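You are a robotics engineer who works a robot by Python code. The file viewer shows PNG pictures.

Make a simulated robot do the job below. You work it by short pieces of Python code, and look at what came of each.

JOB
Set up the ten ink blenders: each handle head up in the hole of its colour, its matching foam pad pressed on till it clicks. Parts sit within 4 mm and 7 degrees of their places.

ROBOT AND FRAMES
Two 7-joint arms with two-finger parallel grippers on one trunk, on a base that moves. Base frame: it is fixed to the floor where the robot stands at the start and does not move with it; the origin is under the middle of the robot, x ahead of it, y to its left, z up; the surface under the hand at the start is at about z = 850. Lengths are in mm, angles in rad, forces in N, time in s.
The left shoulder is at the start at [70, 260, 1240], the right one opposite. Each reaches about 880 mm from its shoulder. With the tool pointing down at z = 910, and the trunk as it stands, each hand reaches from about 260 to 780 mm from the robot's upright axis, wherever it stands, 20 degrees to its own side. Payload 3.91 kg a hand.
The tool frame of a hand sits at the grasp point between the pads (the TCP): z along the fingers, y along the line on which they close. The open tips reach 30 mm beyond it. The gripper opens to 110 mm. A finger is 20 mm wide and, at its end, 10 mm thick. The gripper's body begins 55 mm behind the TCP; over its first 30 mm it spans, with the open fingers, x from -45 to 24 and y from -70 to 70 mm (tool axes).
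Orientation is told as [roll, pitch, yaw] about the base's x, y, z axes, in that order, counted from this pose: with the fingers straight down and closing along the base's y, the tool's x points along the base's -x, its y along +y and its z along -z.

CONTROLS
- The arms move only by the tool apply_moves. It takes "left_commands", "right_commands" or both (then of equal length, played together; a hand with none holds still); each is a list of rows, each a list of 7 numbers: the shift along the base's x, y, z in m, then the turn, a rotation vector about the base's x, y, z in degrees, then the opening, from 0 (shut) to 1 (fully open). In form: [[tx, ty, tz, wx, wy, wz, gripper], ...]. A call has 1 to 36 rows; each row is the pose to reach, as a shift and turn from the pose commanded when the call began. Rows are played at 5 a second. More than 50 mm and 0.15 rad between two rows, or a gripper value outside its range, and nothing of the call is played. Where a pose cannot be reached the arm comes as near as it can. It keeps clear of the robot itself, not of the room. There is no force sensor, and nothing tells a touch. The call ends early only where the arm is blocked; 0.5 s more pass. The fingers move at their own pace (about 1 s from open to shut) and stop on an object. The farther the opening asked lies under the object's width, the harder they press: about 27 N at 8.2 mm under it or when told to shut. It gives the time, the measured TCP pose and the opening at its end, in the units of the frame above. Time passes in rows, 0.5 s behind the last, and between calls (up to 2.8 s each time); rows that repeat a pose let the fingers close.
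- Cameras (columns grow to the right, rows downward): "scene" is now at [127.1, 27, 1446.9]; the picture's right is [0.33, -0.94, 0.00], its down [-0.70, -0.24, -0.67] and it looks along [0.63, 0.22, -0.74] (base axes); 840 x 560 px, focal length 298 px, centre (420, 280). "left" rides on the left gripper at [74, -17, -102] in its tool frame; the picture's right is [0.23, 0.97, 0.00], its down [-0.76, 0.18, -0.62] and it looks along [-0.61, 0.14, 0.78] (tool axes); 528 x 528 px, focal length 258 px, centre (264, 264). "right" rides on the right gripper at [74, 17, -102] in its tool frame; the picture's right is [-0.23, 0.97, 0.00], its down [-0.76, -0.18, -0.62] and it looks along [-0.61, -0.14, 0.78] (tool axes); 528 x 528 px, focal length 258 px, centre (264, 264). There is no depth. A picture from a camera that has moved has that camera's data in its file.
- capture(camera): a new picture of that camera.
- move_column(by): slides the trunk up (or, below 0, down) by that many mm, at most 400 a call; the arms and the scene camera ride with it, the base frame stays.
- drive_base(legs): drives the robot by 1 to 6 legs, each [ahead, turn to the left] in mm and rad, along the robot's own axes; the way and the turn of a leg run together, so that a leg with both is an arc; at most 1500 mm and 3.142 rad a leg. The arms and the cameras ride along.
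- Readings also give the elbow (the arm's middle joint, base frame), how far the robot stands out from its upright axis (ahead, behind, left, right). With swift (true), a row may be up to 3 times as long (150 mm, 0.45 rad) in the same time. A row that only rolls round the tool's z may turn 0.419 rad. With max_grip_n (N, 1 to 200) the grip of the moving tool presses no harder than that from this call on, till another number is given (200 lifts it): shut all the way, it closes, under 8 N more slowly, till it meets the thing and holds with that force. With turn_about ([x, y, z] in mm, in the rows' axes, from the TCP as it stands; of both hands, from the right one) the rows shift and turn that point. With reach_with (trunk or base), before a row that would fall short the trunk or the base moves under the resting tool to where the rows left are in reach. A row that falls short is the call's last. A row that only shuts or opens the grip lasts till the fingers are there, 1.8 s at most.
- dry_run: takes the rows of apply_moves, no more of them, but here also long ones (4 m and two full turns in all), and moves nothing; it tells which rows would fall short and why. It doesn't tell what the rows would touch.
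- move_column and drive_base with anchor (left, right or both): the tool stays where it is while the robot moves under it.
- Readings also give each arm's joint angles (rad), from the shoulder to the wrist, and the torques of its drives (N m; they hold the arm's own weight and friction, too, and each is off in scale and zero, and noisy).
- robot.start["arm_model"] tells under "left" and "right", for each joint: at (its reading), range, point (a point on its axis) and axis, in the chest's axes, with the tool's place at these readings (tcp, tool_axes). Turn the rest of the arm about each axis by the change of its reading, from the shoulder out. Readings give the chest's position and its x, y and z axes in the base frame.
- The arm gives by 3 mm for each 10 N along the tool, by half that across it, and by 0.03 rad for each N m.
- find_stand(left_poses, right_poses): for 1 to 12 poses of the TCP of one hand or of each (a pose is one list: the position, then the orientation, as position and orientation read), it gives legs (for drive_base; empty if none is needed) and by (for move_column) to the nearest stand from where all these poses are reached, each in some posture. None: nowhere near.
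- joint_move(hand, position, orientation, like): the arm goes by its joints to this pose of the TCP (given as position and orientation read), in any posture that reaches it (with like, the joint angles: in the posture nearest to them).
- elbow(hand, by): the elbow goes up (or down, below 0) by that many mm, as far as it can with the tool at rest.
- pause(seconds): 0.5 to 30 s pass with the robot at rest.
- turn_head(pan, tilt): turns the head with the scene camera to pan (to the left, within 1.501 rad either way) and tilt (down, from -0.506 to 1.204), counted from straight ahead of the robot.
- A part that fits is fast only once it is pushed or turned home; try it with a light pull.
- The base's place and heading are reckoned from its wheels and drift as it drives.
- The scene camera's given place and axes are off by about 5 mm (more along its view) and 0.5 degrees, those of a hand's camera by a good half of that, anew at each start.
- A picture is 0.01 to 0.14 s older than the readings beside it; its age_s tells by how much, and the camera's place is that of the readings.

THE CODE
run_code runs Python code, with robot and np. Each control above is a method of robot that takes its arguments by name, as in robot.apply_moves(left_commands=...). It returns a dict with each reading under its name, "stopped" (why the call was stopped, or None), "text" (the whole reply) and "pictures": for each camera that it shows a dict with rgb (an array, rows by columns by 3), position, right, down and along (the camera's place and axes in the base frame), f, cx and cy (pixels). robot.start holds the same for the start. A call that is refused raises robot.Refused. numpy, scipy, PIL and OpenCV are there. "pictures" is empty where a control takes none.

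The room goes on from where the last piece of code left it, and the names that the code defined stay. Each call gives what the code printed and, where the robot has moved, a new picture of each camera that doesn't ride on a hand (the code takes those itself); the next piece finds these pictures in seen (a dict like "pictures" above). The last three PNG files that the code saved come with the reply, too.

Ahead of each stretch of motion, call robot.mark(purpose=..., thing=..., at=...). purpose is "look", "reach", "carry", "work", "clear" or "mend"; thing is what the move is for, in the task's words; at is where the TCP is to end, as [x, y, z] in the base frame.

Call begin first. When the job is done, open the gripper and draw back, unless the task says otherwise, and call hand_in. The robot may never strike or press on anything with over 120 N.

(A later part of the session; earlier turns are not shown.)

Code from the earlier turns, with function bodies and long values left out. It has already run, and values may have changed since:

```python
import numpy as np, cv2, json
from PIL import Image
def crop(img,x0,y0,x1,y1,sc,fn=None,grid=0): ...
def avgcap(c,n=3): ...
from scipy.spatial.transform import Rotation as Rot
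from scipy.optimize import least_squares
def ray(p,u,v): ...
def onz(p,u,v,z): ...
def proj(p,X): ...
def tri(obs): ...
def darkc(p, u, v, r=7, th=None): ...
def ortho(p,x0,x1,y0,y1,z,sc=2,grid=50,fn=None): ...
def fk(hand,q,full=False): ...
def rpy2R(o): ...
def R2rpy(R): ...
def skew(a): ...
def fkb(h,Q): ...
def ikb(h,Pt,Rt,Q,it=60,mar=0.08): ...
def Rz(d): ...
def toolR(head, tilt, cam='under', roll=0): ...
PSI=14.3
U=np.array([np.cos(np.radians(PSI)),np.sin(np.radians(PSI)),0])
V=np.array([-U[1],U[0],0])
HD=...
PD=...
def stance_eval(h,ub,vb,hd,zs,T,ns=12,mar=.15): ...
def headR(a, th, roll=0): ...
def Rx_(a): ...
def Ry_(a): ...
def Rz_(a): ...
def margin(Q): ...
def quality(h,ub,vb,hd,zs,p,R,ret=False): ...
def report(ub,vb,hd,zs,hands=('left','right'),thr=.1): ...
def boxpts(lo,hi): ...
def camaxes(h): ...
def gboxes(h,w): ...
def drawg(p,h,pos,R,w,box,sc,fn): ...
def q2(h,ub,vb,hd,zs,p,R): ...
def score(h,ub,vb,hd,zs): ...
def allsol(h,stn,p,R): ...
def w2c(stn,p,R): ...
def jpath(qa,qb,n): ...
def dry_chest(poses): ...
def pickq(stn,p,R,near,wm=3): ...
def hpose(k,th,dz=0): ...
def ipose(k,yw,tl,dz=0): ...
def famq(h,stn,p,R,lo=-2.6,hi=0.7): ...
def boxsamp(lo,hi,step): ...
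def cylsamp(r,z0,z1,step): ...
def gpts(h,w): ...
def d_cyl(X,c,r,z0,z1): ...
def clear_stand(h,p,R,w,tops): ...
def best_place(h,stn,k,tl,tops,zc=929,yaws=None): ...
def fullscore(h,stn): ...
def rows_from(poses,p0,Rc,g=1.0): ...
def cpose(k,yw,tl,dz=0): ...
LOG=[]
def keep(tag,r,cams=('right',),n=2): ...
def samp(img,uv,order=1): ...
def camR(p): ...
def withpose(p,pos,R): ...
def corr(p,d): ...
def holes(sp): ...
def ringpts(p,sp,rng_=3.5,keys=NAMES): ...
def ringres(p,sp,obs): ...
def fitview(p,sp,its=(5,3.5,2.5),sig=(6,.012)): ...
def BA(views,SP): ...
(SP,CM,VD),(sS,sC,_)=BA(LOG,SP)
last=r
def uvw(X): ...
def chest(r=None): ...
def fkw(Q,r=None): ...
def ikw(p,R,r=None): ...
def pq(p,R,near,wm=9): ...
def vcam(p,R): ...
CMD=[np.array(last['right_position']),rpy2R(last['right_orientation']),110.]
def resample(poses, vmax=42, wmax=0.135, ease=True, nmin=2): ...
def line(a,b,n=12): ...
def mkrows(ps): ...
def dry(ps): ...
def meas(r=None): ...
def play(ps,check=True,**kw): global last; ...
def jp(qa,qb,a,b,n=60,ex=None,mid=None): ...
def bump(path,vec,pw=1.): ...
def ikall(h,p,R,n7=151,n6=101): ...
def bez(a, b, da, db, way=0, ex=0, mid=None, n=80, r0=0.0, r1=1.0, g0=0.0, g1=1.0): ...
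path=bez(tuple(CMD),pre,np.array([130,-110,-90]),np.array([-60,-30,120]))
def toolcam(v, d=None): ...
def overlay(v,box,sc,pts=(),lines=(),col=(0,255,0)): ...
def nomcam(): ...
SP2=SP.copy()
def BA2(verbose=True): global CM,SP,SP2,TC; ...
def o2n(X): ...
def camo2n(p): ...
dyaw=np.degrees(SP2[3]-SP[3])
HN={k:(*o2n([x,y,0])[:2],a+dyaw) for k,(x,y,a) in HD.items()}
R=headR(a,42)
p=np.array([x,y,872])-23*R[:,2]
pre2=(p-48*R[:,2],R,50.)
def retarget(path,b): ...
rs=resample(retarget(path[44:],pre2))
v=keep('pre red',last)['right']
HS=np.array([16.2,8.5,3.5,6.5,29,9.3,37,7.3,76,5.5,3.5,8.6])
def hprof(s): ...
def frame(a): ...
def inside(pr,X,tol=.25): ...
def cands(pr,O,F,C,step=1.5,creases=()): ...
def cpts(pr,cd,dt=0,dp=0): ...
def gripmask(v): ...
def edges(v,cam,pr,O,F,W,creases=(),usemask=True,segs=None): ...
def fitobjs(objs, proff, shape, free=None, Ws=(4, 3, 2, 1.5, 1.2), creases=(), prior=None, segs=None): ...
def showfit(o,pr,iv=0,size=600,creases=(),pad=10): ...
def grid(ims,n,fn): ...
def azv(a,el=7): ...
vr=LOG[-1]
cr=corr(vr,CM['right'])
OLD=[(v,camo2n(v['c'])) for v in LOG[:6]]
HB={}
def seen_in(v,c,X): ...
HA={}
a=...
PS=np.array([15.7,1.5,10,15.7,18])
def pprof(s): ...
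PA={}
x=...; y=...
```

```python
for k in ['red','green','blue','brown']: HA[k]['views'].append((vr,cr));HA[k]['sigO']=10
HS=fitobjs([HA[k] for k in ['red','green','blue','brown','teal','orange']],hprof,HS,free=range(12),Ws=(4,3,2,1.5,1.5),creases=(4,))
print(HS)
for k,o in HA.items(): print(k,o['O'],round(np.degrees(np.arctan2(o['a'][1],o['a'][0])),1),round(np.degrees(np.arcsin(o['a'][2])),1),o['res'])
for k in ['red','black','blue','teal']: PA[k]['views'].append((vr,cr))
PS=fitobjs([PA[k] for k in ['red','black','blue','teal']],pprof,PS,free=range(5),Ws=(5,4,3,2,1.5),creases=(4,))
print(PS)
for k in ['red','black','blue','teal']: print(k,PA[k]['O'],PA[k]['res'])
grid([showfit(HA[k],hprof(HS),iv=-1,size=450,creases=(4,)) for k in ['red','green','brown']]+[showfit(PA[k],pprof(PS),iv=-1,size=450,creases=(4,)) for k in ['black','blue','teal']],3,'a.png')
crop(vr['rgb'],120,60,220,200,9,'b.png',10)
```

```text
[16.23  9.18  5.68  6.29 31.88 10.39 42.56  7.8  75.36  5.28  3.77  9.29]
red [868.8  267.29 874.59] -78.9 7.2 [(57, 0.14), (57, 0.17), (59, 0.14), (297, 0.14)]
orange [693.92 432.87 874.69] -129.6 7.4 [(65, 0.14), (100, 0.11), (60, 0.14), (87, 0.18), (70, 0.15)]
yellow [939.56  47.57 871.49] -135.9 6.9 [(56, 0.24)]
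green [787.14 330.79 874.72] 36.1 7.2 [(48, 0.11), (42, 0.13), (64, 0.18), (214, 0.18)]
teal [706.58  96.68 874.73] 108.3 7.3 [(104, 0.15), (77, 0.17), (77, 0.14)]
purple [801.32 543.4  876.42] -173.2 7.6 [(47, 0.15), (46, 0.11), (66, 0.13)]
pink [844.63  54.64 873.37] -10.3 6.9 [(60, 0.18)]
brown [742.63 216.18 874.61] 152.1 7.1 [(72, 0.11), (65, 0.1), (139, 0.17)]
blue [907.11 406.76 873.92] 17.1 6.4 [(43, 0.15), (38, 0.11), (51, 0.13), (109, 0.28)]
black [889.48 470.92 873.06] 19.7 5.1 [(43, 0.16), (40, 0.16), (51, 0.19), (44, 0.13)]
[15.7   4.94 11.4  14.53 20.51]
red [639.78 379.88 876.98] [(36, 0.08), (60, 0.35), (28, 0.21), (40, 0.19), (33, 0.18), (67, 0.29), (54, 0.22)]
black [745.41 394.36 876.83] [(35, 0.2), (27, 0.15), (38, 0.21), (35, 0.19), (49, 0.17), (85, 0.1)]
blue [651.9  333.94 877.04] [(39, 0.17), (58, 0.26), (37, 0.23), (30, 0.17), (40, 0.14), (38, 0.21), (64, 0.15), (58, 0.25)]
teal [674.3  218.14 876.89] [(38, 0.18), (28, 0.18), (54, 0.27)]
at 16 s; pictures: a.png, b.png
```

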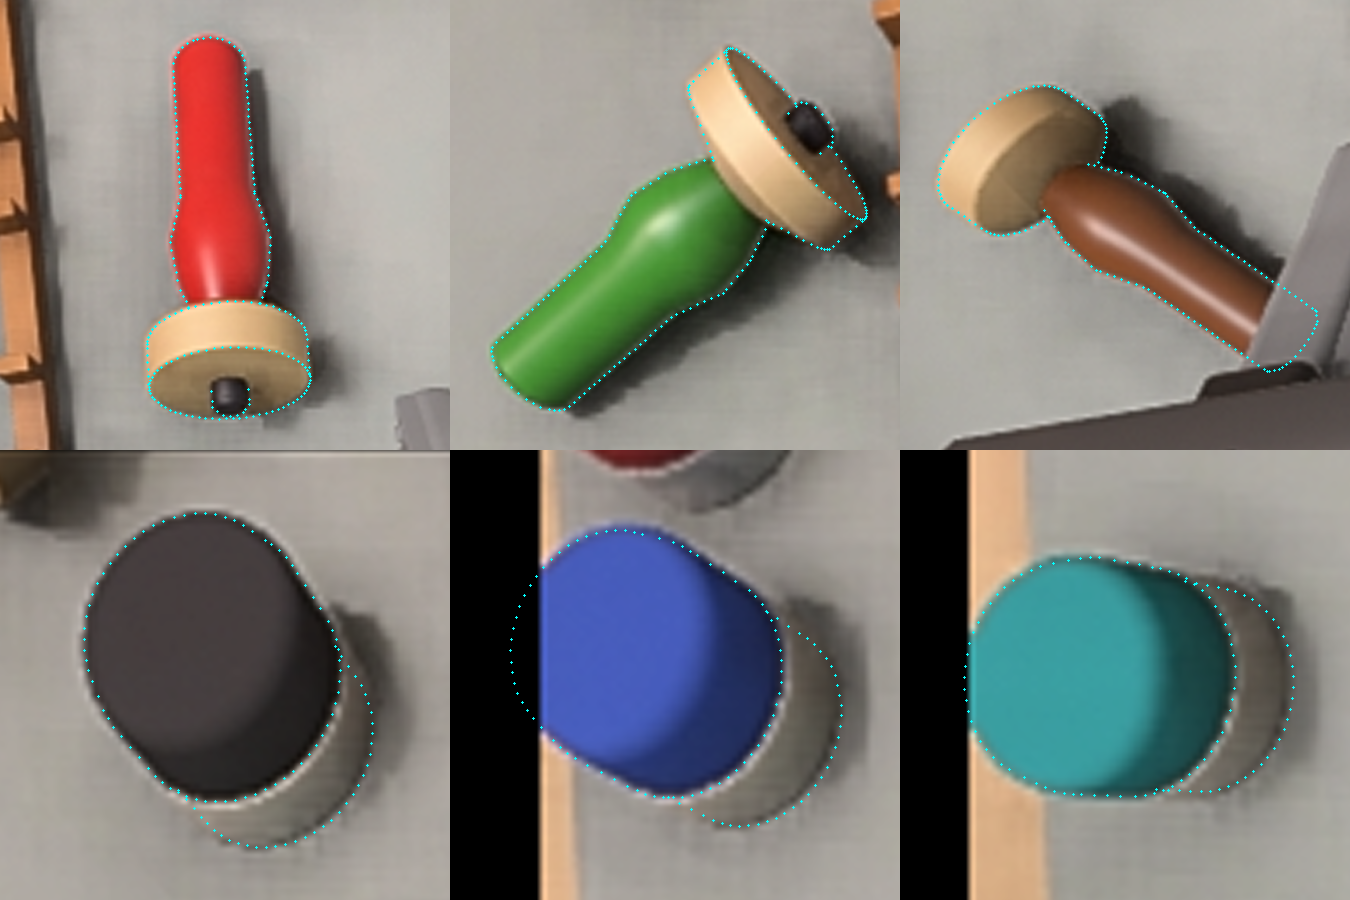

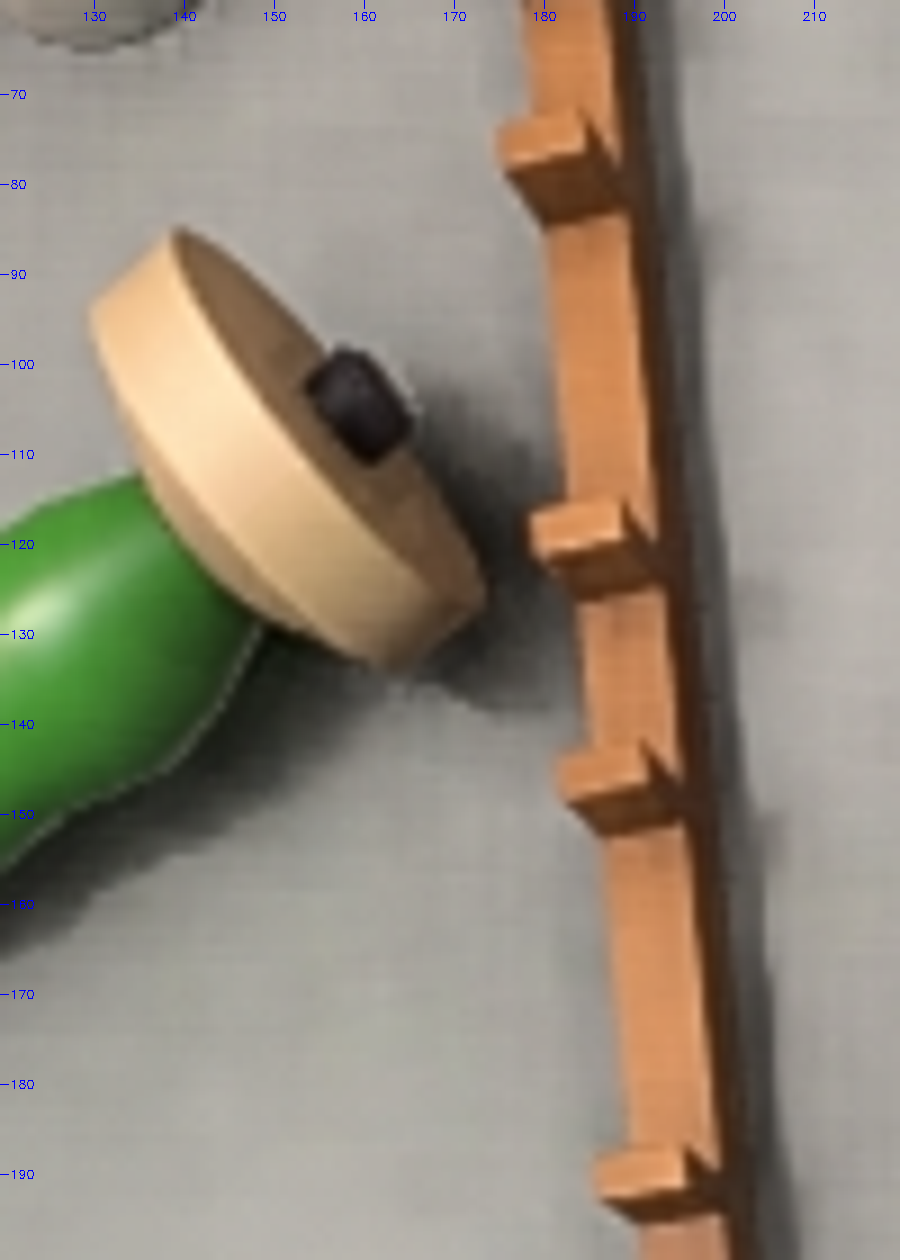

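```python
CMD0=None
def tcp_from(cam):
    R=camR(cam)@camR(TC).T;return np.array(cam['position'])-R@TC['position'],R
def sync(cam):
    p,R=tcp_from(cam);print('sync shift',p-CMD[0],np.degrees(Rot.from_matrix(R@CMD[1].T).as_rotvec()));CMD[0]=p;CMD[1]=R
for k in ['yellow','purple','pink','black']: HA[k]['sigO']=np.array([10,10,.3]);HA[k]['O'][2]=874.7;HA[k]['siga']=np.array([.3,.3,.003]);HA[k]['a']=azv(np.degrees(np.arctan2(*HA[k]['a'][1::-1])),7.2)
fitobjs([HA[k] for k in ['yellow','purple','pink','black']],hprof,HS,Ws=(4,3,2))
for k in PA: PA[k]['sigO']=np.array([10,10,.3]);PA[k]['O'][2]=876.9
fitobjs(list(PA.values()),pprof,PS,Ws=(4,3,2),creases=(4,),segs=(1,2,3,4))
HAND={k:(o['O'].copy(),o['a'].copy()) for k,o in HA.items()};PAD={k:o['O'].copy() for k,o in PA.items()}
print(HAND,PAD)
MAT=857.
def o2nuv(u,v,z): return o2n(U*u+V*v+[0,0,z])
Un=Rz(dyaw)@U;Vn=Rz(dyaw)@V;WALL=o2nuv(1026,0,0)@Un
RAIL=[o2n([764,537,0]),o2n([870,3,0])]
CARD=[o2nuv(674,-343,850),o2nuv(863,-302,850),o2nuv(769,-322,1145)]
def d_seg(X,a,b):
    t=np.clip((X-a)@(b-a)/((b-a)@(b-a)),0,1);return np.linalg.norm(X-a-t[:,None]*(b-a),axis=1)
def d_ocyl(X,O,a,r,s0,s1):
    s=(X-O)@a;dr=np.linalg.norm(X-O-s[:,None]*a,axis=1)-r;ds=np.maximum(s-s1,s0-s)
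    return np.hypot(np.maximum(dr,0),np.maximum(ds,0))+np.minimum(np.maximum(dr,ds),0)
def d_box(X,c,Rm,h):
    q=np.abs((X-c)@Rm)-h;return np.linalg.norm(np.maximum(q,0),axis=1)+np.minimum(q.max(1),0)
def d_card(X):
    A,B,C=CARD;n=np.cross(B-A,C-A);n/=np.linalg.norm(n);n*=np.sign(n@Vn);ds=[(X-A)@n]
    for P_,Q_,O_ in ((A,C,B),(B,C,A)):
        m=np.cross(Q_-P_,n);m/=np.linalg.norm(m);m*=-np.sign((O_-P_)@m);ds.append((X-P_)@m)
    ds.append(X[:,2]-1145);ds=np.array(ds);return np.linalg.norm(np.maximum(ds[[0,1,2]],0),axis=0).clip(ds[3],None)+np.minimum(ds.max(0),0)
def clearX(X,skip=()):
    D={'wall':(WALL-X@Un).min(),'card':d_card(X).min(),'mat':X[:,2].min()-MAT}
    X=X[X[:,2]<1000]
    if len(X):
        D['stand']=d_box(X,np.r_[SP2[:2],SP2[2]-20],Rz(np.degrees(SP2[3])),np.array([66,152,20])).min()
        e=RAIL[1]-RAIL[0];D['rail']=d_box(X,(RAIL[0]+RAIL[1])/2+[0,0,MAT],Rz(np.degrees(np.arctan2(e[1],e[0]))),np.array([np.linalg.norm(e)/2,4.5,17])).min()
        for k,(O,a) in HAND.items(): D['H'+k]=min(d_ocyl(X,O,a,16.3,-12,0).min(),d_ocyl(X,O,a,10.4,-42,0).min(),d_ocyl(X,O,a,7.8,-75.5,0).min(),d_ocyl(X,O,a,4,0,5.5).min())
        for k,O in PAD.items(): D['P'+k]=d_cyl(X,O,15.8,O[2]-20.5,O[2]).min()
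    return {k:v for k,v in D.items() if k not in skip}
HPTS=np.concatenate([cylsamp(16.3,-9,0,6),cylsamp(10.4,-32,-28,6),cylsamp(7.8,-75.4,-42,6)]);PPTS=cylsamp(15.8,-20.5,0,6)
def clearpath(ps,skip=(),held=None,heldskip=(),top=4):
    best={}
    for i,(p,R,w) in enumerate(ps):
        F,B=gpts('right',max(w,31) if held is not None else w)
        for nm,X,sk in [('f',F,skip),('b',B,skip)]+([('held',held,tuple(skip)+tuple(heldskip))] if held is not None else []):
            for k,v in clearX(X@R.T+p,sk).items():
                if v<best.get((nm,k),(1e9,))[0]: best[(nm,k)]=(v,i)
    return [(f'{a}-{b}',round(float(v),1),i) for (a,b),(v,i) in sorted(best.items(),key=lambda x:x[1][0])[:top]]
def azof(a): return np.degrees(np.arctan2(a[1],a[0]))
def hgrasp(O,a,th,depth=22.,xo=0.):
    R=toolR(azof(a)+180,th,'top');return O-4.6*a-R@np.array([xo,0,depth]),R
def inhand(O,a,p,R): return R.T@(O-p),R.T@a
def place(Ot,at,target,az):
    # tool pose that stands the held part upright with its origin at target, tool pointing toward azimuth az
    R1=Rot.align_vectors([[0,0,1.]],[at])[0].as_matrix();z=R1[:,2];R=Rz(az-azof(z))@R1
    return target-R@Ot,R
sync(cr)
HOLE=holes(SP2);PSN=PSI+dyaw
O,a=HAND['red'];gp,gR=hgrasp(O,a,42);Ot,at=inhand(O,a,gp,gR);print(Ot,at,gp)
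appr=resample(line(tuple(CMD),(gp,gR,46.)),vmax=25);print(clearpath(appr))
held=HPTS@frame(at).T+Ot
for yw in (130,145,160,175):
    hp,hR=place(Ot,at,HOLE['red']+[0,0,75.4+10],PSN+yw)
    path=bez((gp,gR,0),(hp,hR,0),np.array([0,0,110]),np.array([0,0,50]),r0=.12,r1=.95);rs=resample(path)
    print(yw,len(rs),ikw(hp,hR)[1].max().round(2),clearpath(path[4::4],('Hred',),held),dry(appr+rs+[(hp-[0,0,40],hR,0)])[:200])
```

```text
{'red': (array([868.8 , 267.29, 874.59]), array([ 0.19, -0.97,  0.13])), 'orange': (array([693.92, 432.87, 874.69]), array([-0.63, -0.76,  0.13])), 'yellow': (array([934.28,  47.3 , 874.65]), array([-0.7 , -0.7 ,  0.13])), 'green': (array([787.14, 330.79, 874.72]), array([0.8 , 0.58, 0.13])), 'teal': (array([706.58,  96.68, 874.73]), array([-0.31,  0.94,  0.13])), 'purple': (array([802.08, 543.95, 875.06]), array([-0.99, -0.12,  0.12])), 'pink': (array([843.83,  54.21, 874.72]), array([ 0.97, -0.19,  0.13])), 'brown': (array([742.63, 216.18, 874.61]), array([-0.88,  0.46,  0.12])), 'blue': (array([907.11, 406.76, 873.92]), array([0.95, 0.29, 0.11])), 'black': (array([889.63, 470.68, 874.55]), array([0.94, 0.33, 0.12]))} {'red': array([639.75, 379.75, 876.95]), 'orange': array([610.54, 500.41, 877.42]), 'yellow': array([865.94, 176.99, 876.86]), 'green': array([950.32, 139.76, 876.87]), 'teal': array([674.32, 218.04, 877.12]), 'blue': array([651.99, 333.95, 877.05]), 'purple': array([941.75, 216.13, 876.91]), 'pink': array([641.91, 457.12, 877.2 ]), 'brown': array([675.22, 524.27, 877.21]), 'black': array([745.4 , 394.36, 876.84])}
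sync shift [ 1.9  -1.52 -0.92] [-0.13  0.14 -0.42]
[-3.01  0.   18.52] [-0.65 -0.   -0.76] [870.76 257.33 890.37]
[('f-mat', 4.4, 2), ('f-Hred', 5.5, 1), ('f-rail', 9.8, 2), ('b-Ppurple', 24.2, 2)]
130 22 0.5 [('held-stand', 10.0, 19), ('held-mat', 16.3, 0), ('f-mat', 20.3, 0), ('f-rail', 21.0, 0)] every row is in reach
145 20 0.61 [('held-stand', 10.0, 19), ('held-mat', 16.3, 0), ('f-mat', 20.3, 0), ('f-rail', 21.0, 0)] every row is in reach
160 19 0.68 [('held-stand', 10.0, 19), ('held-mat', 16.3, 0), ('f-mat', 20.3, 0), ('f-rail', 21.0, 0)] every row is in reach
175 18 0.63 [('held-stand', 10.0, 19), ('held-mat', 16.3, 0), ('f-mat', 20.3, 0), ('f-rail', 21.0, 0)] every row is in reach
at 16 s; pictures: scene
```

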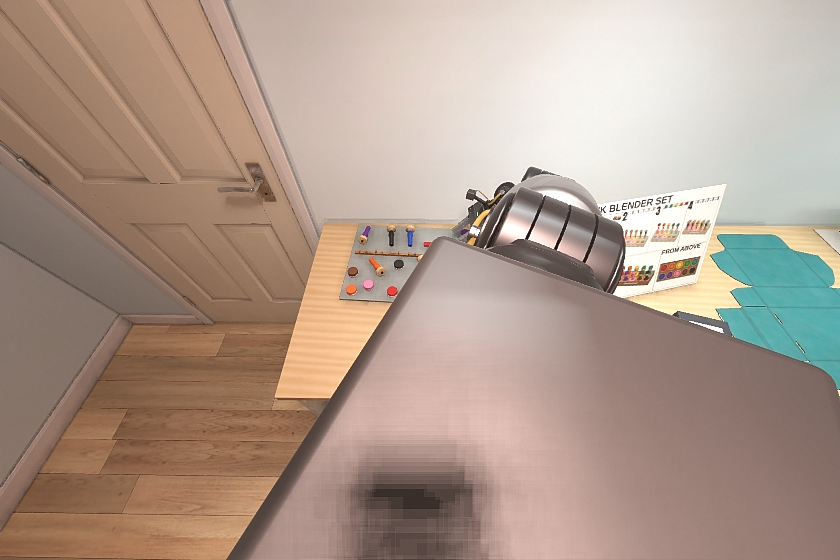

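```python
robot.mark(purpose='reach',thing='red handle',at=gp.tolist())
play(appr)
v=keep('at red',last)['right'];c=corr(v,CM['right']);print('tcp by cam',tcp_from(c)[0]-gp)
def fit_tool(v,Ot,at,proff=hprof,shape=None,sigO=6,siga=.15,Ws=(5,4,3,2,1.5),creases=(4,),segs=None):
    q=withpose(v,TC['position'],camR(TC));o=dict(O=Ot.copy(),a=at.copy(),views=[(v,q)],sigO=sigO,siga=siga)
    fitobjs([o],proff,HS if shape is None else shape,Ws=Ws,creases=creases,segs=segs)
    print('in tool: O',o['O'],'a',o['a'].round(4).tolist(),'angle',round(np.degrees(np.arctan2(-o['a'][0],-o['a'][2])),2),o['res']);return o
o=fit_tool(v,Ot,at);print('planned',Ot,at)
Image.fromarray(showfit(o,hprof(HS),size=900,creases=(4,),pad=30)).save('a.png')
```

```text
t=17.5 rows=3 stop=None pos=[870.1 258.1 891. ] err=[-0.66  0.77  0.63] rot=[ 0.18 -0.61  0.44] w=46.1 q=[ 0.26  1.1  -1.96  0.42  1.02  0.57 -1.15] chest=1420.0
tcp by cam [ 0.87 -0.2   0.78]
in tool: O [-4.07 -0.55 19.57] a [-0.6528, -0.0045, -0.7576] angle 40.75 [(317, 0.21)]
planned [-3.01  0.   18.52] [-0.65 -0.   -0.76]
at 17 s; pictures: scene, a.png
```

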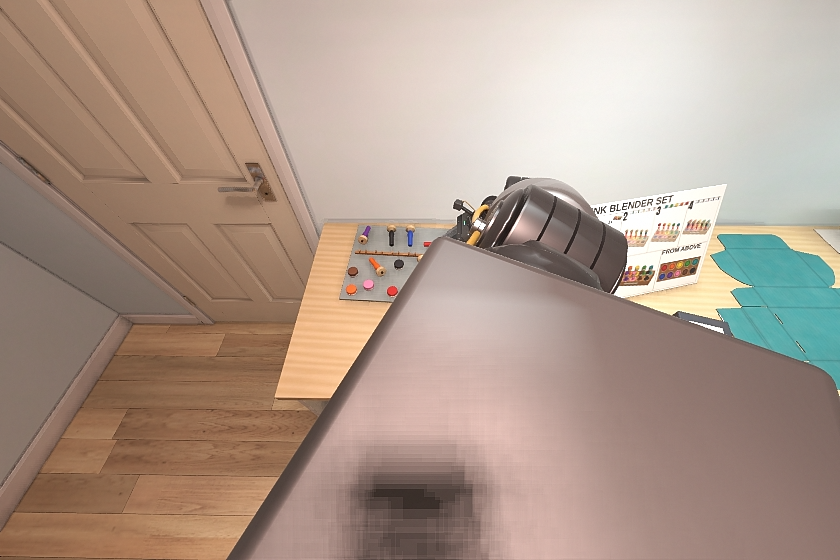

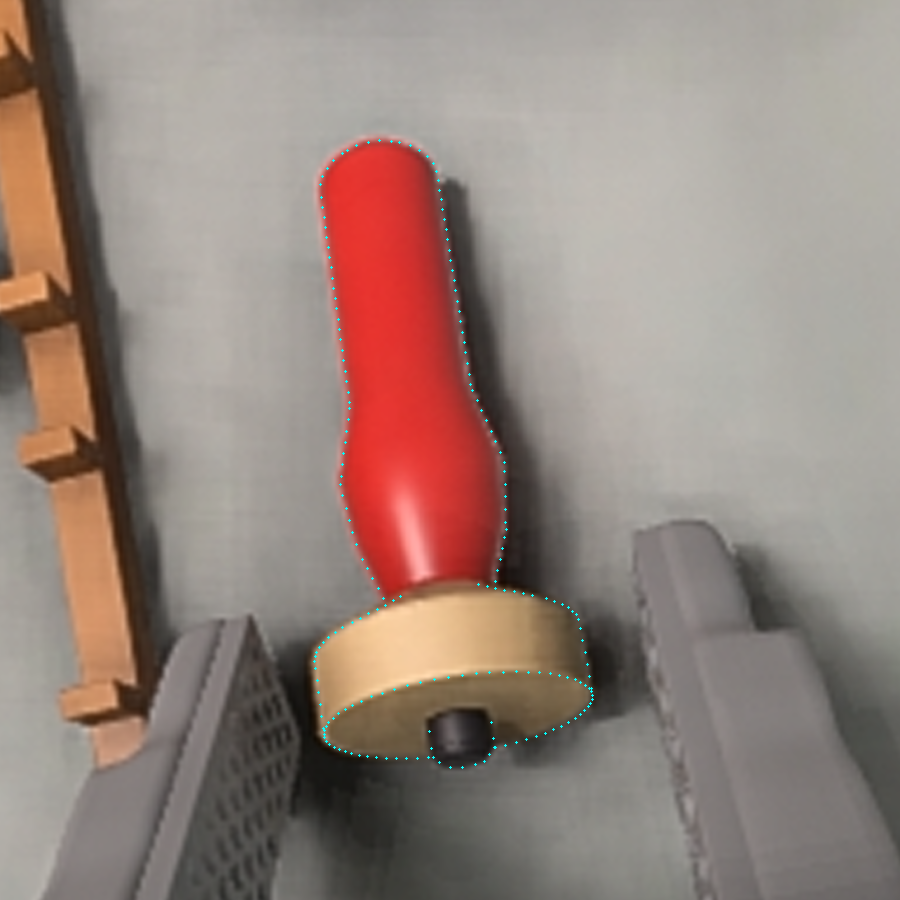

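```python
play([(CMD[0],CMD[1],0.)],check=False)
v=keep('held red',last)['right']
o=fit_tool(v,o['O'],o['a'])
Image.fromarray(showfit(o,hprof(HS),size=900,creases=(4,),pad=30)).save('a.png')
```

```text
t=18.4 rows=1 stop=None pos=[870.  258.4 891.8] err=[-0.76  1.07  1.43] rot=[-0.01 -0.26  0.44] w=30.9 q=[ 0.26  1.1  -1.95  0.42  1.02  0.58 -1.15] chest=1420.0
in tool: O [-3.51 -0.03 19.61] a [-0.6529, 0.0048, -0.7574] angle 40.76 [(235, 0.16)]
at 18 s; pictures: scene, a.png
```

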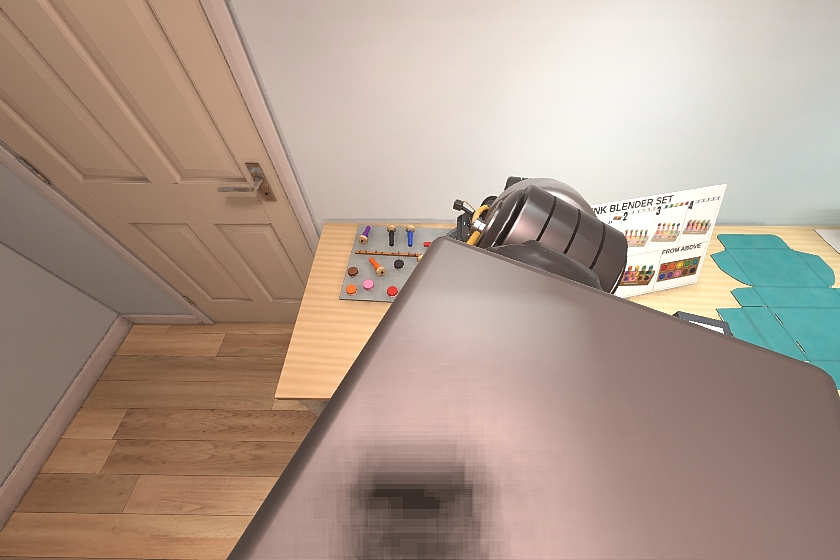

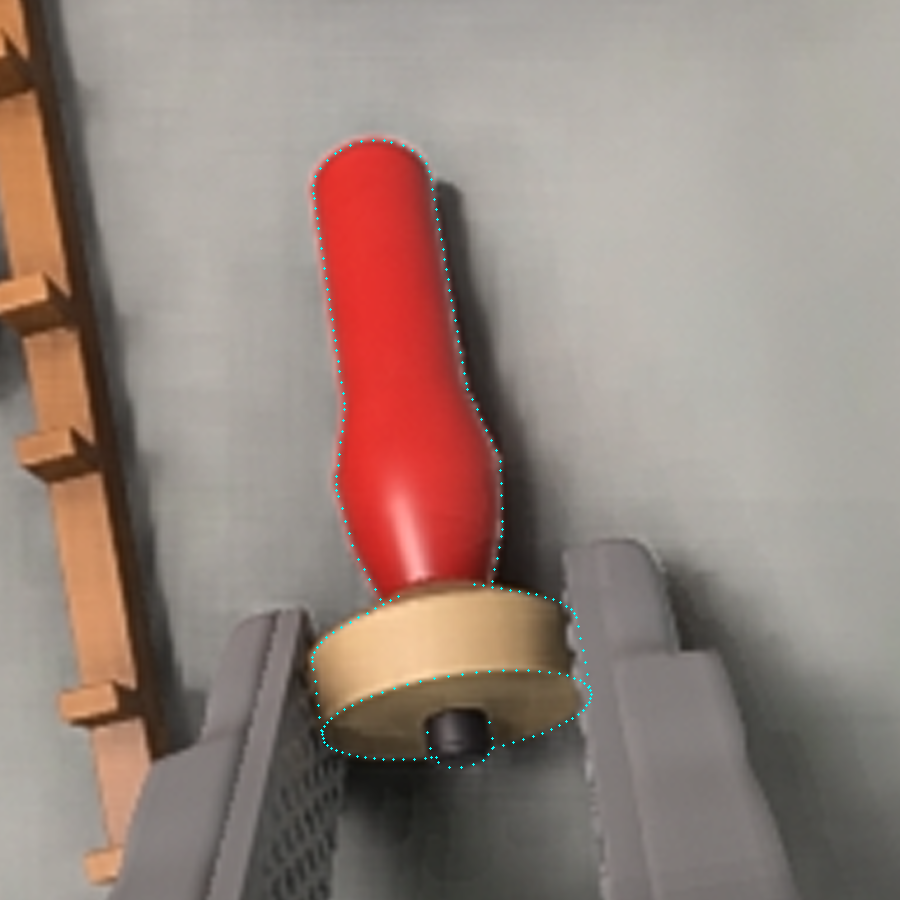

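```python
Ot,at=o['O'].copy(),o['a'].copy();held=HPTS@frame(at).T+Ot
del HAND['red']
hp,hR=place(Ot,at,HOLE['red']+[0,0,75.4+11],PSN+165)
path=bez(tuple(CMD),(hp,hR,0),np.array([0,0,110]),np.array([0,0,50]),r0=.12,r1=.95);rs=resample(path)
print(clearpath(path[4::4],(),held))
robot.mark(purpose='carry',thing='red handle',at=(hp-[0,0,40]).tolist())
play(rs)
v=keep('hover red',last)['right']
o=fit_tool(v,Ot,at)
pv=corr(v,CM['right']);d,obs,s=fitview(pv,SP2,(4,3,2.5),(4,.01));print(d[:3],np.degrees(d[3:]),len(obs),s);v['obs']=obs
a=np.array(crop(v['rgb'],0,0,528,400,2.5))
for u in obs: cv2.circle(a,(int(u[1]*2.5),int(u[2]*2.5)),2,(0,255,0),-1)
Image.fromarray(a).save('b.png')
Image.fromarray(showfit(o,hprof(HS),size=900,creases=(4,),pad=30)).save('a.png')
```

```text
[('held-stand', 11.0, 19), ('held-mat', 15.2, 0), ('f-mat', 20.3, 0), ('f-rail', 21.0, 0)]
t=22.8 rows=19 stop=None pos=[564.8 283.1 986.5] err=[-1.63 -0.64 -1.41] rot=[ 0.32 -0.13  0.4 ] w=30.9 q=[ 1.13  1.4  -1.94  1.82 -0.68  0.45  0.15] chest=1424.2
in tool: O [-3.06 -0.07 19.36] a [-0.6452, 0.0049, -0.764] angle 40.18 [(223, 0.21)]
[-0.97 -1.52 -2.85] [-0.04 -0.04 -0.04] 254 0.1156265118097627
at 23 s; pictures: scene, b.png, a.png
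```

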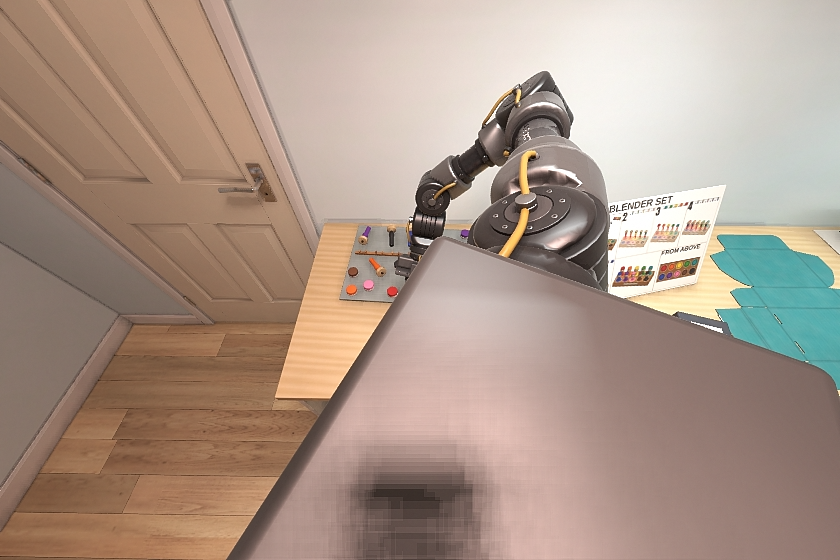

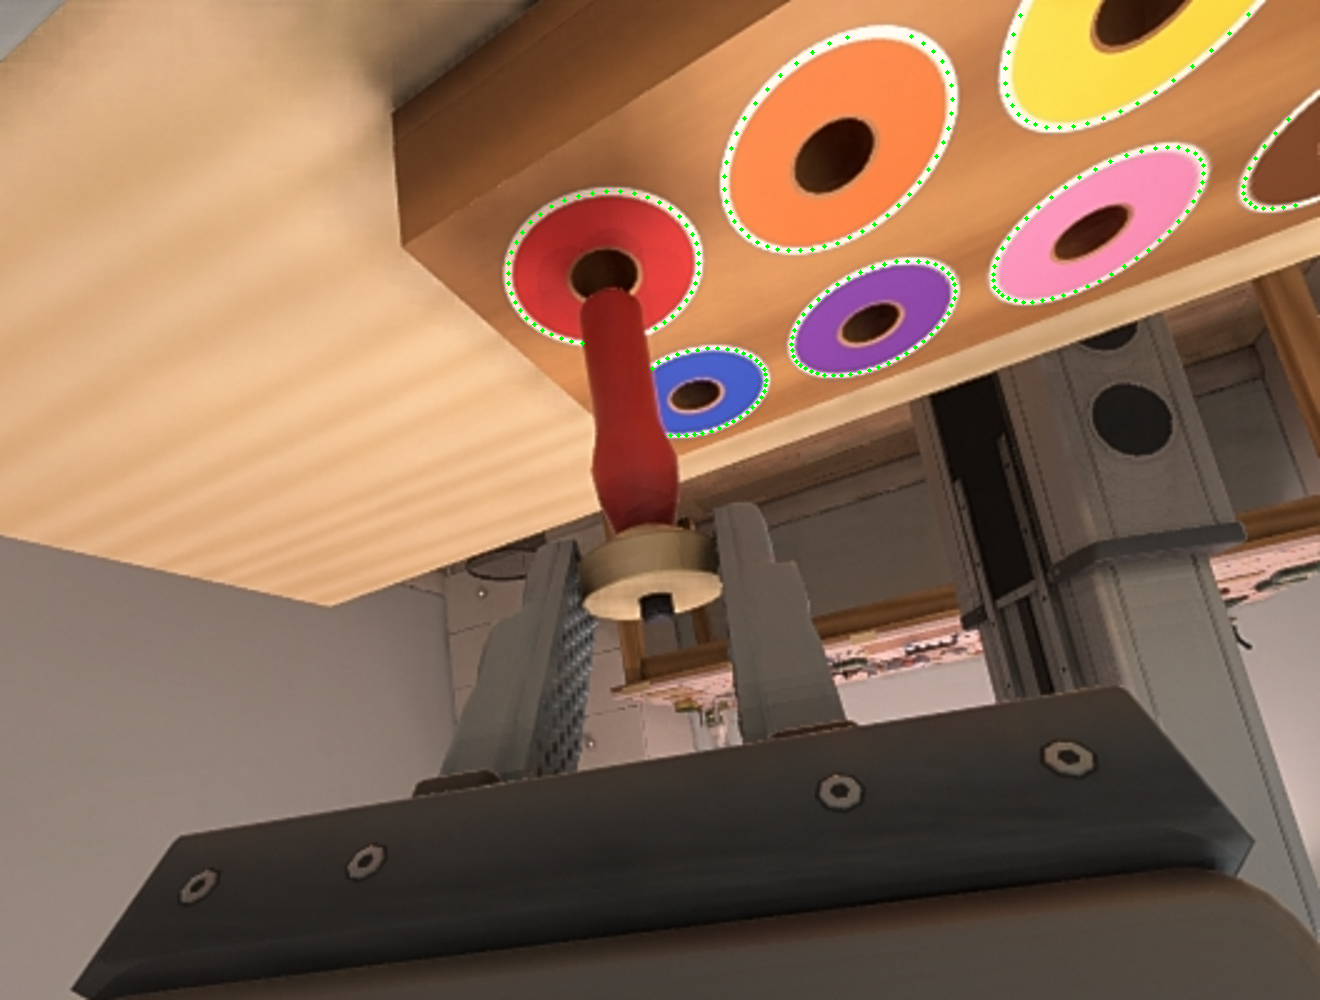

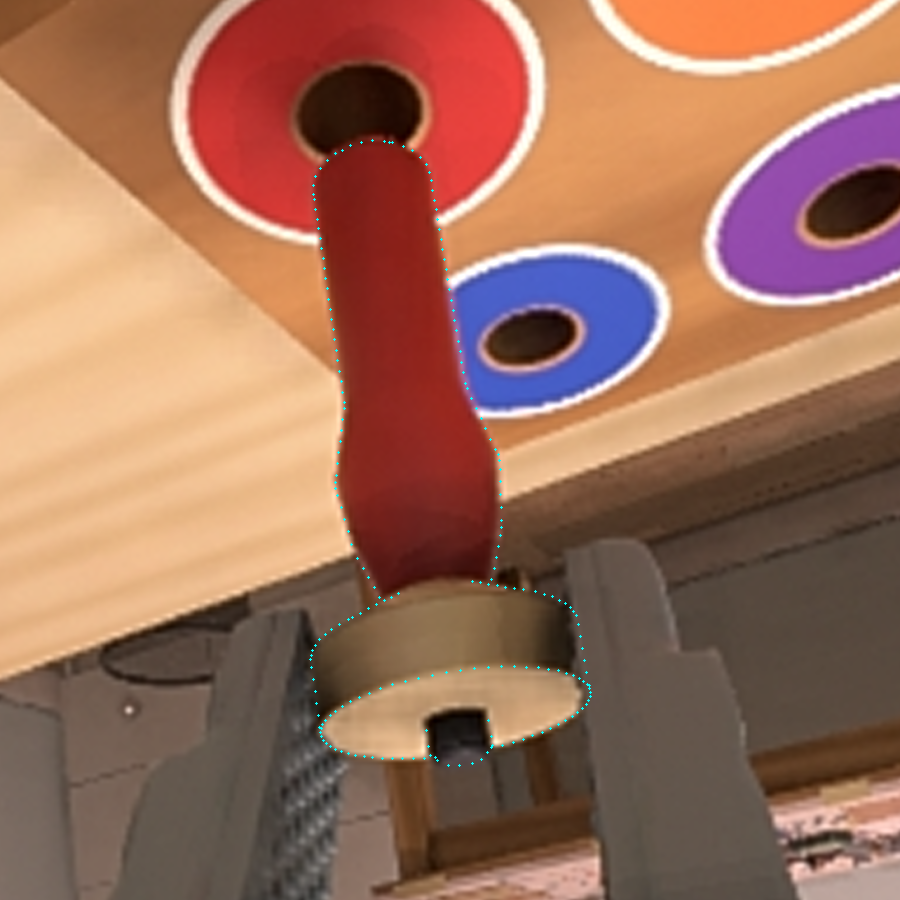

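```python
BA2();HOLE=holes(SP2)
def holeradius(v,k):
    c=v['c'];a=np.linspace(0,2*np.pi,36,endpoint=False);rr=np.arange(6,12,.1);D=np.stack([np.cos(a),np.sin(a),0*a],1)
    g=samp(v['rgb'],proj(c,HOLE[k]+D[:,None]*rr[None,:,None]),3)[...,0]
    r=[rr[np.argmax(x>(x[:5].mean()+x[25:45].max())/2)] for x in g];A=np.c_[np.ones(36),D[:,:2]]
    return np.linalg.lstsq(A,r,rcond=None)[0]
for k in ['orange','purple','pink']: print(k,holeradius(v,k),holeradius(LOG[8],k))
def stand_cam(v):
    pv=corr(v,CM['right']);d,obs,s=fitview(pv,SP2,(4,3,2.5),(2,.003));v['obs']=obs;print('rings',d[:3],np.degrees(d[3:]),len(obs),round(s,2));return corr(pv,d)
c=stand_cam(v);p,R=tcp_from(c)
for nm,oo in [('mat',(Ot,at)),('hover',(o['O'],o['a']))]:
    O=p+R@oo[0];a=R@oo[1];print(nm,'head',O-HOLE['red'],'tail',O-a*HS[8]-HOLE['red'],'tilt',np.degrees(a[:2]))
```

```text
start scene [-0.09 -0.1   0.  ] [0.02 0.   0.01] 0.13
start left [ 0.2  -0.04 -0.16] [-0.   -0.   -0.02] 0.09
start right [0.25 0.4  0.14] [-0.01  0.    0.03] 0.11
up scene [0.01 0.05 0.01] [-0.01  0.   -0.  ] 0.14
up left [-0.28 -0.19  0.05] [ 0.01 -0.   -0.01] 0.07
up right [-0.16 -0.04 -0.3 ] [ 0.02 -0.    0.  ] 0.09
way1 right [-0.34 -0.61  0.18] [ 0.01 -0.03 -0.01] 0.08
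hover red right [-0.17 -0.07 -0.61] [-0.01 -0.01 -0.01] 0.11
SP [555.17 154.9  889.73   0.25  57.82  61.74  23.93] SP2 [551.23 163.72 889.73] [14.52 15.84] [0.78 0.68 0.76 0.   0.12 0.14 0.05 0.59 0.53 0.  ]
right [ 1.81 -0.52 -1.51] [-0.12 -0.09  0.1 ] [0.28 0.28 0.51] [0.07 0.08 0.07]
finger res [ 0.06  0.01  0.76  0.61 -0.02 -0.25  0.11  0.73  0.38 -0.39  1.25  0.11 -0.91 -0.11 -0.39 -0.18] cam in tool [  74.46   19.21 -103.08]
orange [8.51 0.38 0.14] [8.41 0.26 0.18]
purple [8.2  0.57 0.16] [8.31 0.16 0.13]
pink [8.56 0.47 0.29] [8.57 0.18 0.17]
rings [-0.12 -0.12 -0.66] [-0.04 -0.02 -0.03] 254 0.11
mat head [ 0.23 -0.51 85.11] tail [ 0.28 -0.08  9.75] tilt [-0.04 -0.33]
hover head [ 0.73 -0.47 85.01] tail [ 0.02 -0.04  9.65] tilt [ 0.54 -0.33]
at 23 s; pictures: none, as the robot has not moved
```

```python
vw=LOG[8];ims=[]
for k in ['red','orange','blue','purple']:
    u=proj(vw['c'],HOLE[k]).round().astype(int);box=(u[0]-13,u[1]-13,u[0]+13,u[1]+13);sc=22
    a=np.array(crop((255*(vw['rgb']/255.)**.6).astype(np.uint8),*box,sc));an=np.linspace(0,2*np.pi,30,endpoint=False)
    for dep,col in ((0,(0,255,0)),(22,(255,255,0)),(30,(0,255,255))):
        for x in proj(vw['c'],HOLE[k]+np.c_[8.5*np.cos(an),8.5*np.sin(an),-dep+0*an]): cv2.circle(a,tuple(((x-box[:2])*sc).round().astype(int)),2,col,-1)
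    ims.append(a)
grid(ims,2,'a.png')
```

```text
at 23 s; pictures: a.png
```

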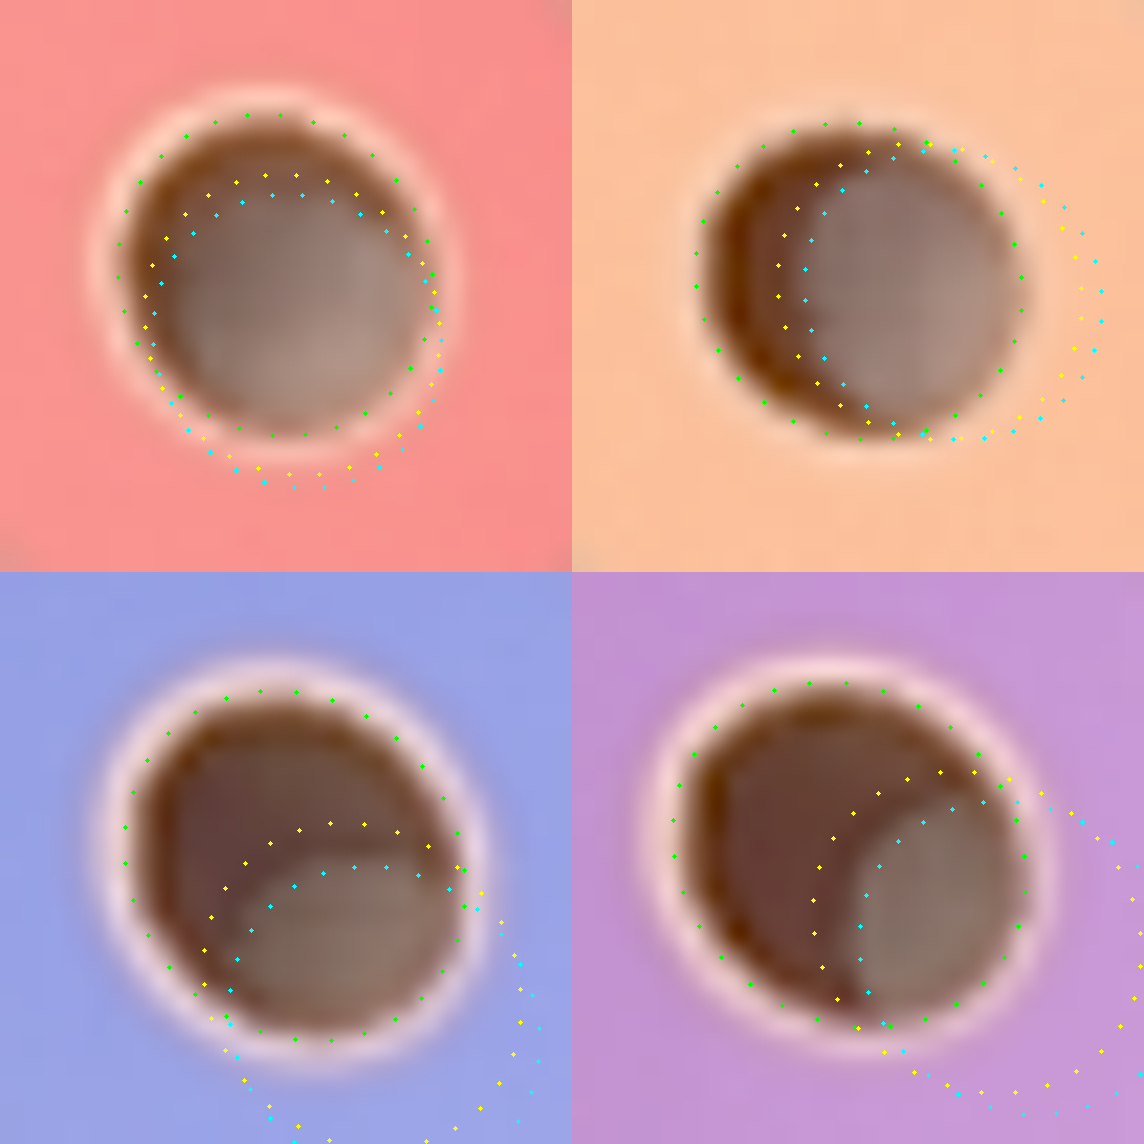

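```python
sync(c)
Ot=(Ot+o['O'])/2;at=(at+o['a']);at/=np.linalg.norm(at)
def insert_rows(k,Ot,at,zs=(4,-2,-9,-18,-25,-29.5)):
    az=azof(CMD[1][:,2]);return [(*place(Ot,at,HOLE[k]+[0,0,HS[8]+z],az),0.) for z in zs]
rs=insert_rows('red',Ot,at);print(clearpath(rs))
robot.mark(purpose='carry',thing='red handle',at=rs[-1][0].tolist())
play(rs)
v=keep('in red',last)['right']
o=fit_tool(v,Ot,at);c=stand_cam(v);p,R=tcp_from(c);print('tcp-cmd',p-CMD[0])
O=p+R@o['O'];a=R@o['a'];print('head',O-HOLE['red'],'tail',O-a*HS[8]-HOLE['red'],'tilt',np.degrees(a[:2]))
print(last['right_joint torques'],LOG[-2]['r']['right_joint torques'])
Image.fromarray(showfit(o,hprof(HS),size=900,creases=(4,),pad=30)).save('a.png')
```

```text
sync shift [-1.39 -0.72 -0.49] [ 0.33 -0.04  0.44]
[('f-stand', 29.2, 5), ('f-mat', 61.9, 5), ('b-stand', 86.1, 5), ('b-Pteal', 88.8, 5)]
t=24.3 rows=6 stop=None pos=[564.5 284.3 949.1] err=[-0.01  0.81  0.81] rot=[-0.03  0.21 -0.22] w=30.9 q=[ 1.04  1.32 -1.96  1.72 -0.59  0.46  0.14] chest=1424.3
in tool: O [-3.49 -0.29 20.  ] a [-0.6424, 0.0029, -0.7663] angle 39.97 [(188, 0.19)]
rings [ 0.83  0.31 -0.36] [ 0.11  0.14 -0.06] 241 0.11
tcp-cmd [-0.21  0.09  1.57]
head [-0.73  0.33 47.21] tail [ -1.55   0.1  -28.15] tilt [0.63 0.17]
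[9.77, 7.13, 3.46, 0.45, 0.31, 0.22, 0.11] [9.8, 6.53, 3.8, 0.87, 0.19, 0.5, -0.02]
at 24 s; pictures: scene, a.png
```

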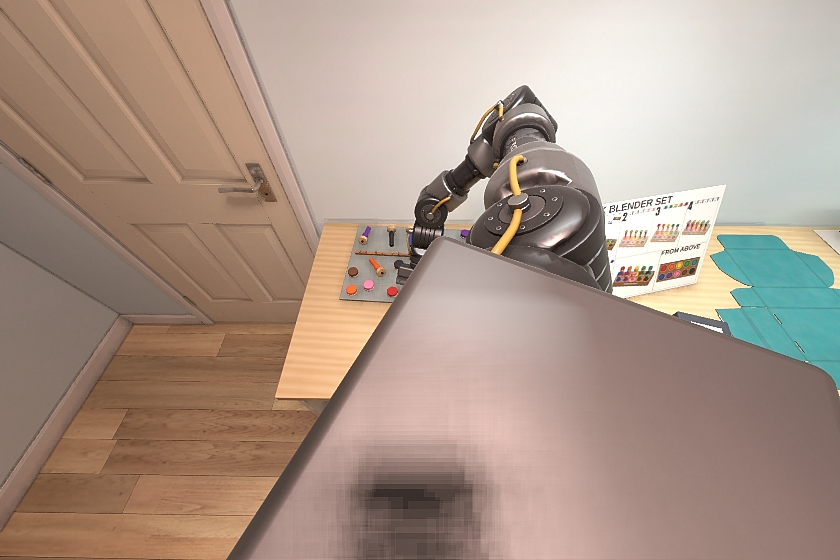

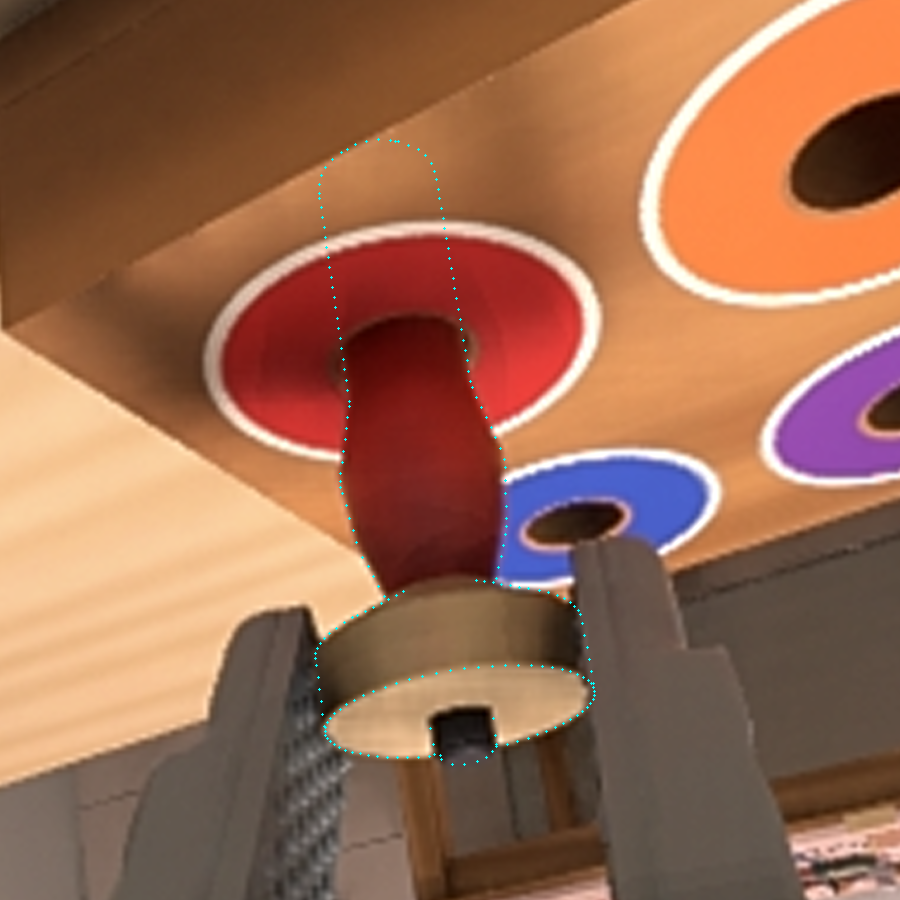

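```python
robot.mark(purpose='clear',thing='red handle',at=CMD[0].tolist())
play([(CMD[0],CMD[1],46.)],check=False)
v=keep('rel red',last)['right'];c=stand_cam(v)
STEM=(0,1,2,3,4,5,6,7,8)
def fit_stood(v,c,k,z=47.3,**kw):
    o=dict(O=HOLE[k]+[0,0,z],a=np.array([0,0,1.]),views=[(v,c)],sigO=1.5,siga=.015)
    fitobjs([o],hprof,HS,Ws=(4,3,2,1.5),creases=(4,),segs=STEM);print(k,'stands',o['O']-HOLE[k],np.degrees(o['a'][:2]),o['res']);return o
o=fit_stood(v,c,'red');HAND['red']=(HOLE['red']+[0,0,47.3],np.array([0,0,1.]))
sync(c)
def thin(ps,n):
    return ps if len(ps)<=n else [ps[i] for i in np.unique(np.linspace(0,len(ps)-1,n+1).round().astype(int)[1:])]
def plan(a,b,da,db,held=None,skip=(),heldskip=(),before=(),after=(),minclr=5,r0=.15,r1=.95,g0=.2,g1=.8,ntry=60,verbose=True,ends=(4,77)):
    rs_=np.random.default_rng(1);var=[]
    for way in (0,1):
        for ex in (0,.5,-.5):
            for up in (0,50): var.append((way,ex,None,np.array([0,0,up]),np.array([0,0,up*.6])))
    for i in range(90):
        var.append((i%2,rs_.uniform(-.6,.6),rs_.normal(0,.28,3),rs_.normal(0,35,3)*[1,1,.5]+[0,0,15],rs_.normal(0,25,3)*[1,1,.5]+[0,0,10]))
    cand=[]
    for way,ex,mid,ea,eb in var:
        pa=bez(a,b,da+ea,db+eb,way,ex,mid,r0=r0,r1=r1,g0=g0,g1=g1);rs=resample(pa)
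        if len(rs)<=36: cand.append((len(rs)+(0 if mid is None else 2.5)+.5*abs(ex)+.01*ea[2],way,ex,mid,pa,rs))
    cand.sort(key=lambda x:x[0]);msgs=[];n=0
    for cost,way,ex,mid,pa,rs in cand:
        n+=1
        if n>ntry*2: break
        allr=list(before)+rs+list(after)
        if len(allr)>36: allr=list(before)+thin(rs,36-len(before)-len(after))+list(after)
        t=dry(allr)
        if 'every row' not in t: msgs.append((way,t[t.find('('):][:70]));continue
        cl=clearpath(pa[ends[0]:ends[1]:3],skip,held,heldskip)
        if cl[0][1]<minclr: msgs.append(cl[0]);continue
        if verbose: print('plan: try',n,'rows',len(rs),'way',way,'ex',round(ex,2),'mid',mid,cl)
        return rs
    print(msgs[:12]);raise RuntimeError('no plan')
def carry_guess(k,gp,gR,Ot,at,yw,way=0):
    hp,hR=place(Ot,at,HOLE[k]+[0,0,HS[8]+10],PSN+yw)
    pa=bez((gp,gR,0),(hp,hR,0),np.array([0,0,110]),np.array([0,0,50]),way,r0=.12,r1=.95)
    return pa[10::10]+[(hp-[0,0,38],hR,0)]
O,a=HAND['orange'];gp,gR=hgrasp(O,a,45);Ot,at=inhand(O,a,gp,gR)
print(clearpath([(gp,gR,46)]),ikw(gp,gR)[1].max())
pre=(gp-45*gR[:,2],gR,46.)
rs=plan(tuple(CMD),pre,-45*CMD[1][:,2]+[0,0,70],-30*gR[:,2]+[0,0,30],after=[(gp,gR,46)]+carry_guess('orange',gp,gR,Ot,at,170))
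print(np.array([x[0] for x in rs]).round())
Image.fromarray(showfit(o,hprof(HS),size=700,creases=(4,),pad=30)).save('a.png')
```

```text
t=25.1 rows=1 stop=None pos=[564.7 283.2 948.4] err=[ 0.19 -0.29  0.11] rot=[-0.03  0.21 -0.22] w=45.7 q=[ 1.03  1.32 -1.96  1.72 -0.59  0.46  0.14] chest=1424.2
rings [ 0.26 -0.77  0.93] [ 0.11  0.15 -0.05] 242 0.11
red stands [ 0.06 -0.16 47.38] [ 0.71 -0.24] [(220, 0.17)]
sync shift [ 0.14 -0.99  0.31] [-0.03  0.09 -0.09]
[('f-Ppink', 0.9, 0), ('f-mat', 4.4, 0), ('f-Horange', 6.7, 0), ('f-Pblack', 12.7, 0)] 0.852463295361614
plan: try 1 rows 15 way 0 ex 0 mid None [('f-Hred', 6.6, 0), ('f-Ppink', 27.3, 24), ('f-Horange', 36.1, 24), ('f-Pred', 38.1, 24)]
[[572. 284. 970.]
 [586. 294. 992.]
 [595. 303. 998.]
 [603. 312. 999.]
 [610. 320. 999.]
 [616. 328. 996.]
 [623. 337. 993.]
 [629. 345. 988.]
 [634. 353. 982.]
 [640. 361. 975.]
 [646. 369. 967.]
 [651. 378. 958.]
 [657. 386. 948.]
 [663. 395. 934.]
 [667. 400. 921.]]
at 25 s; pictures: scene, a.png
```

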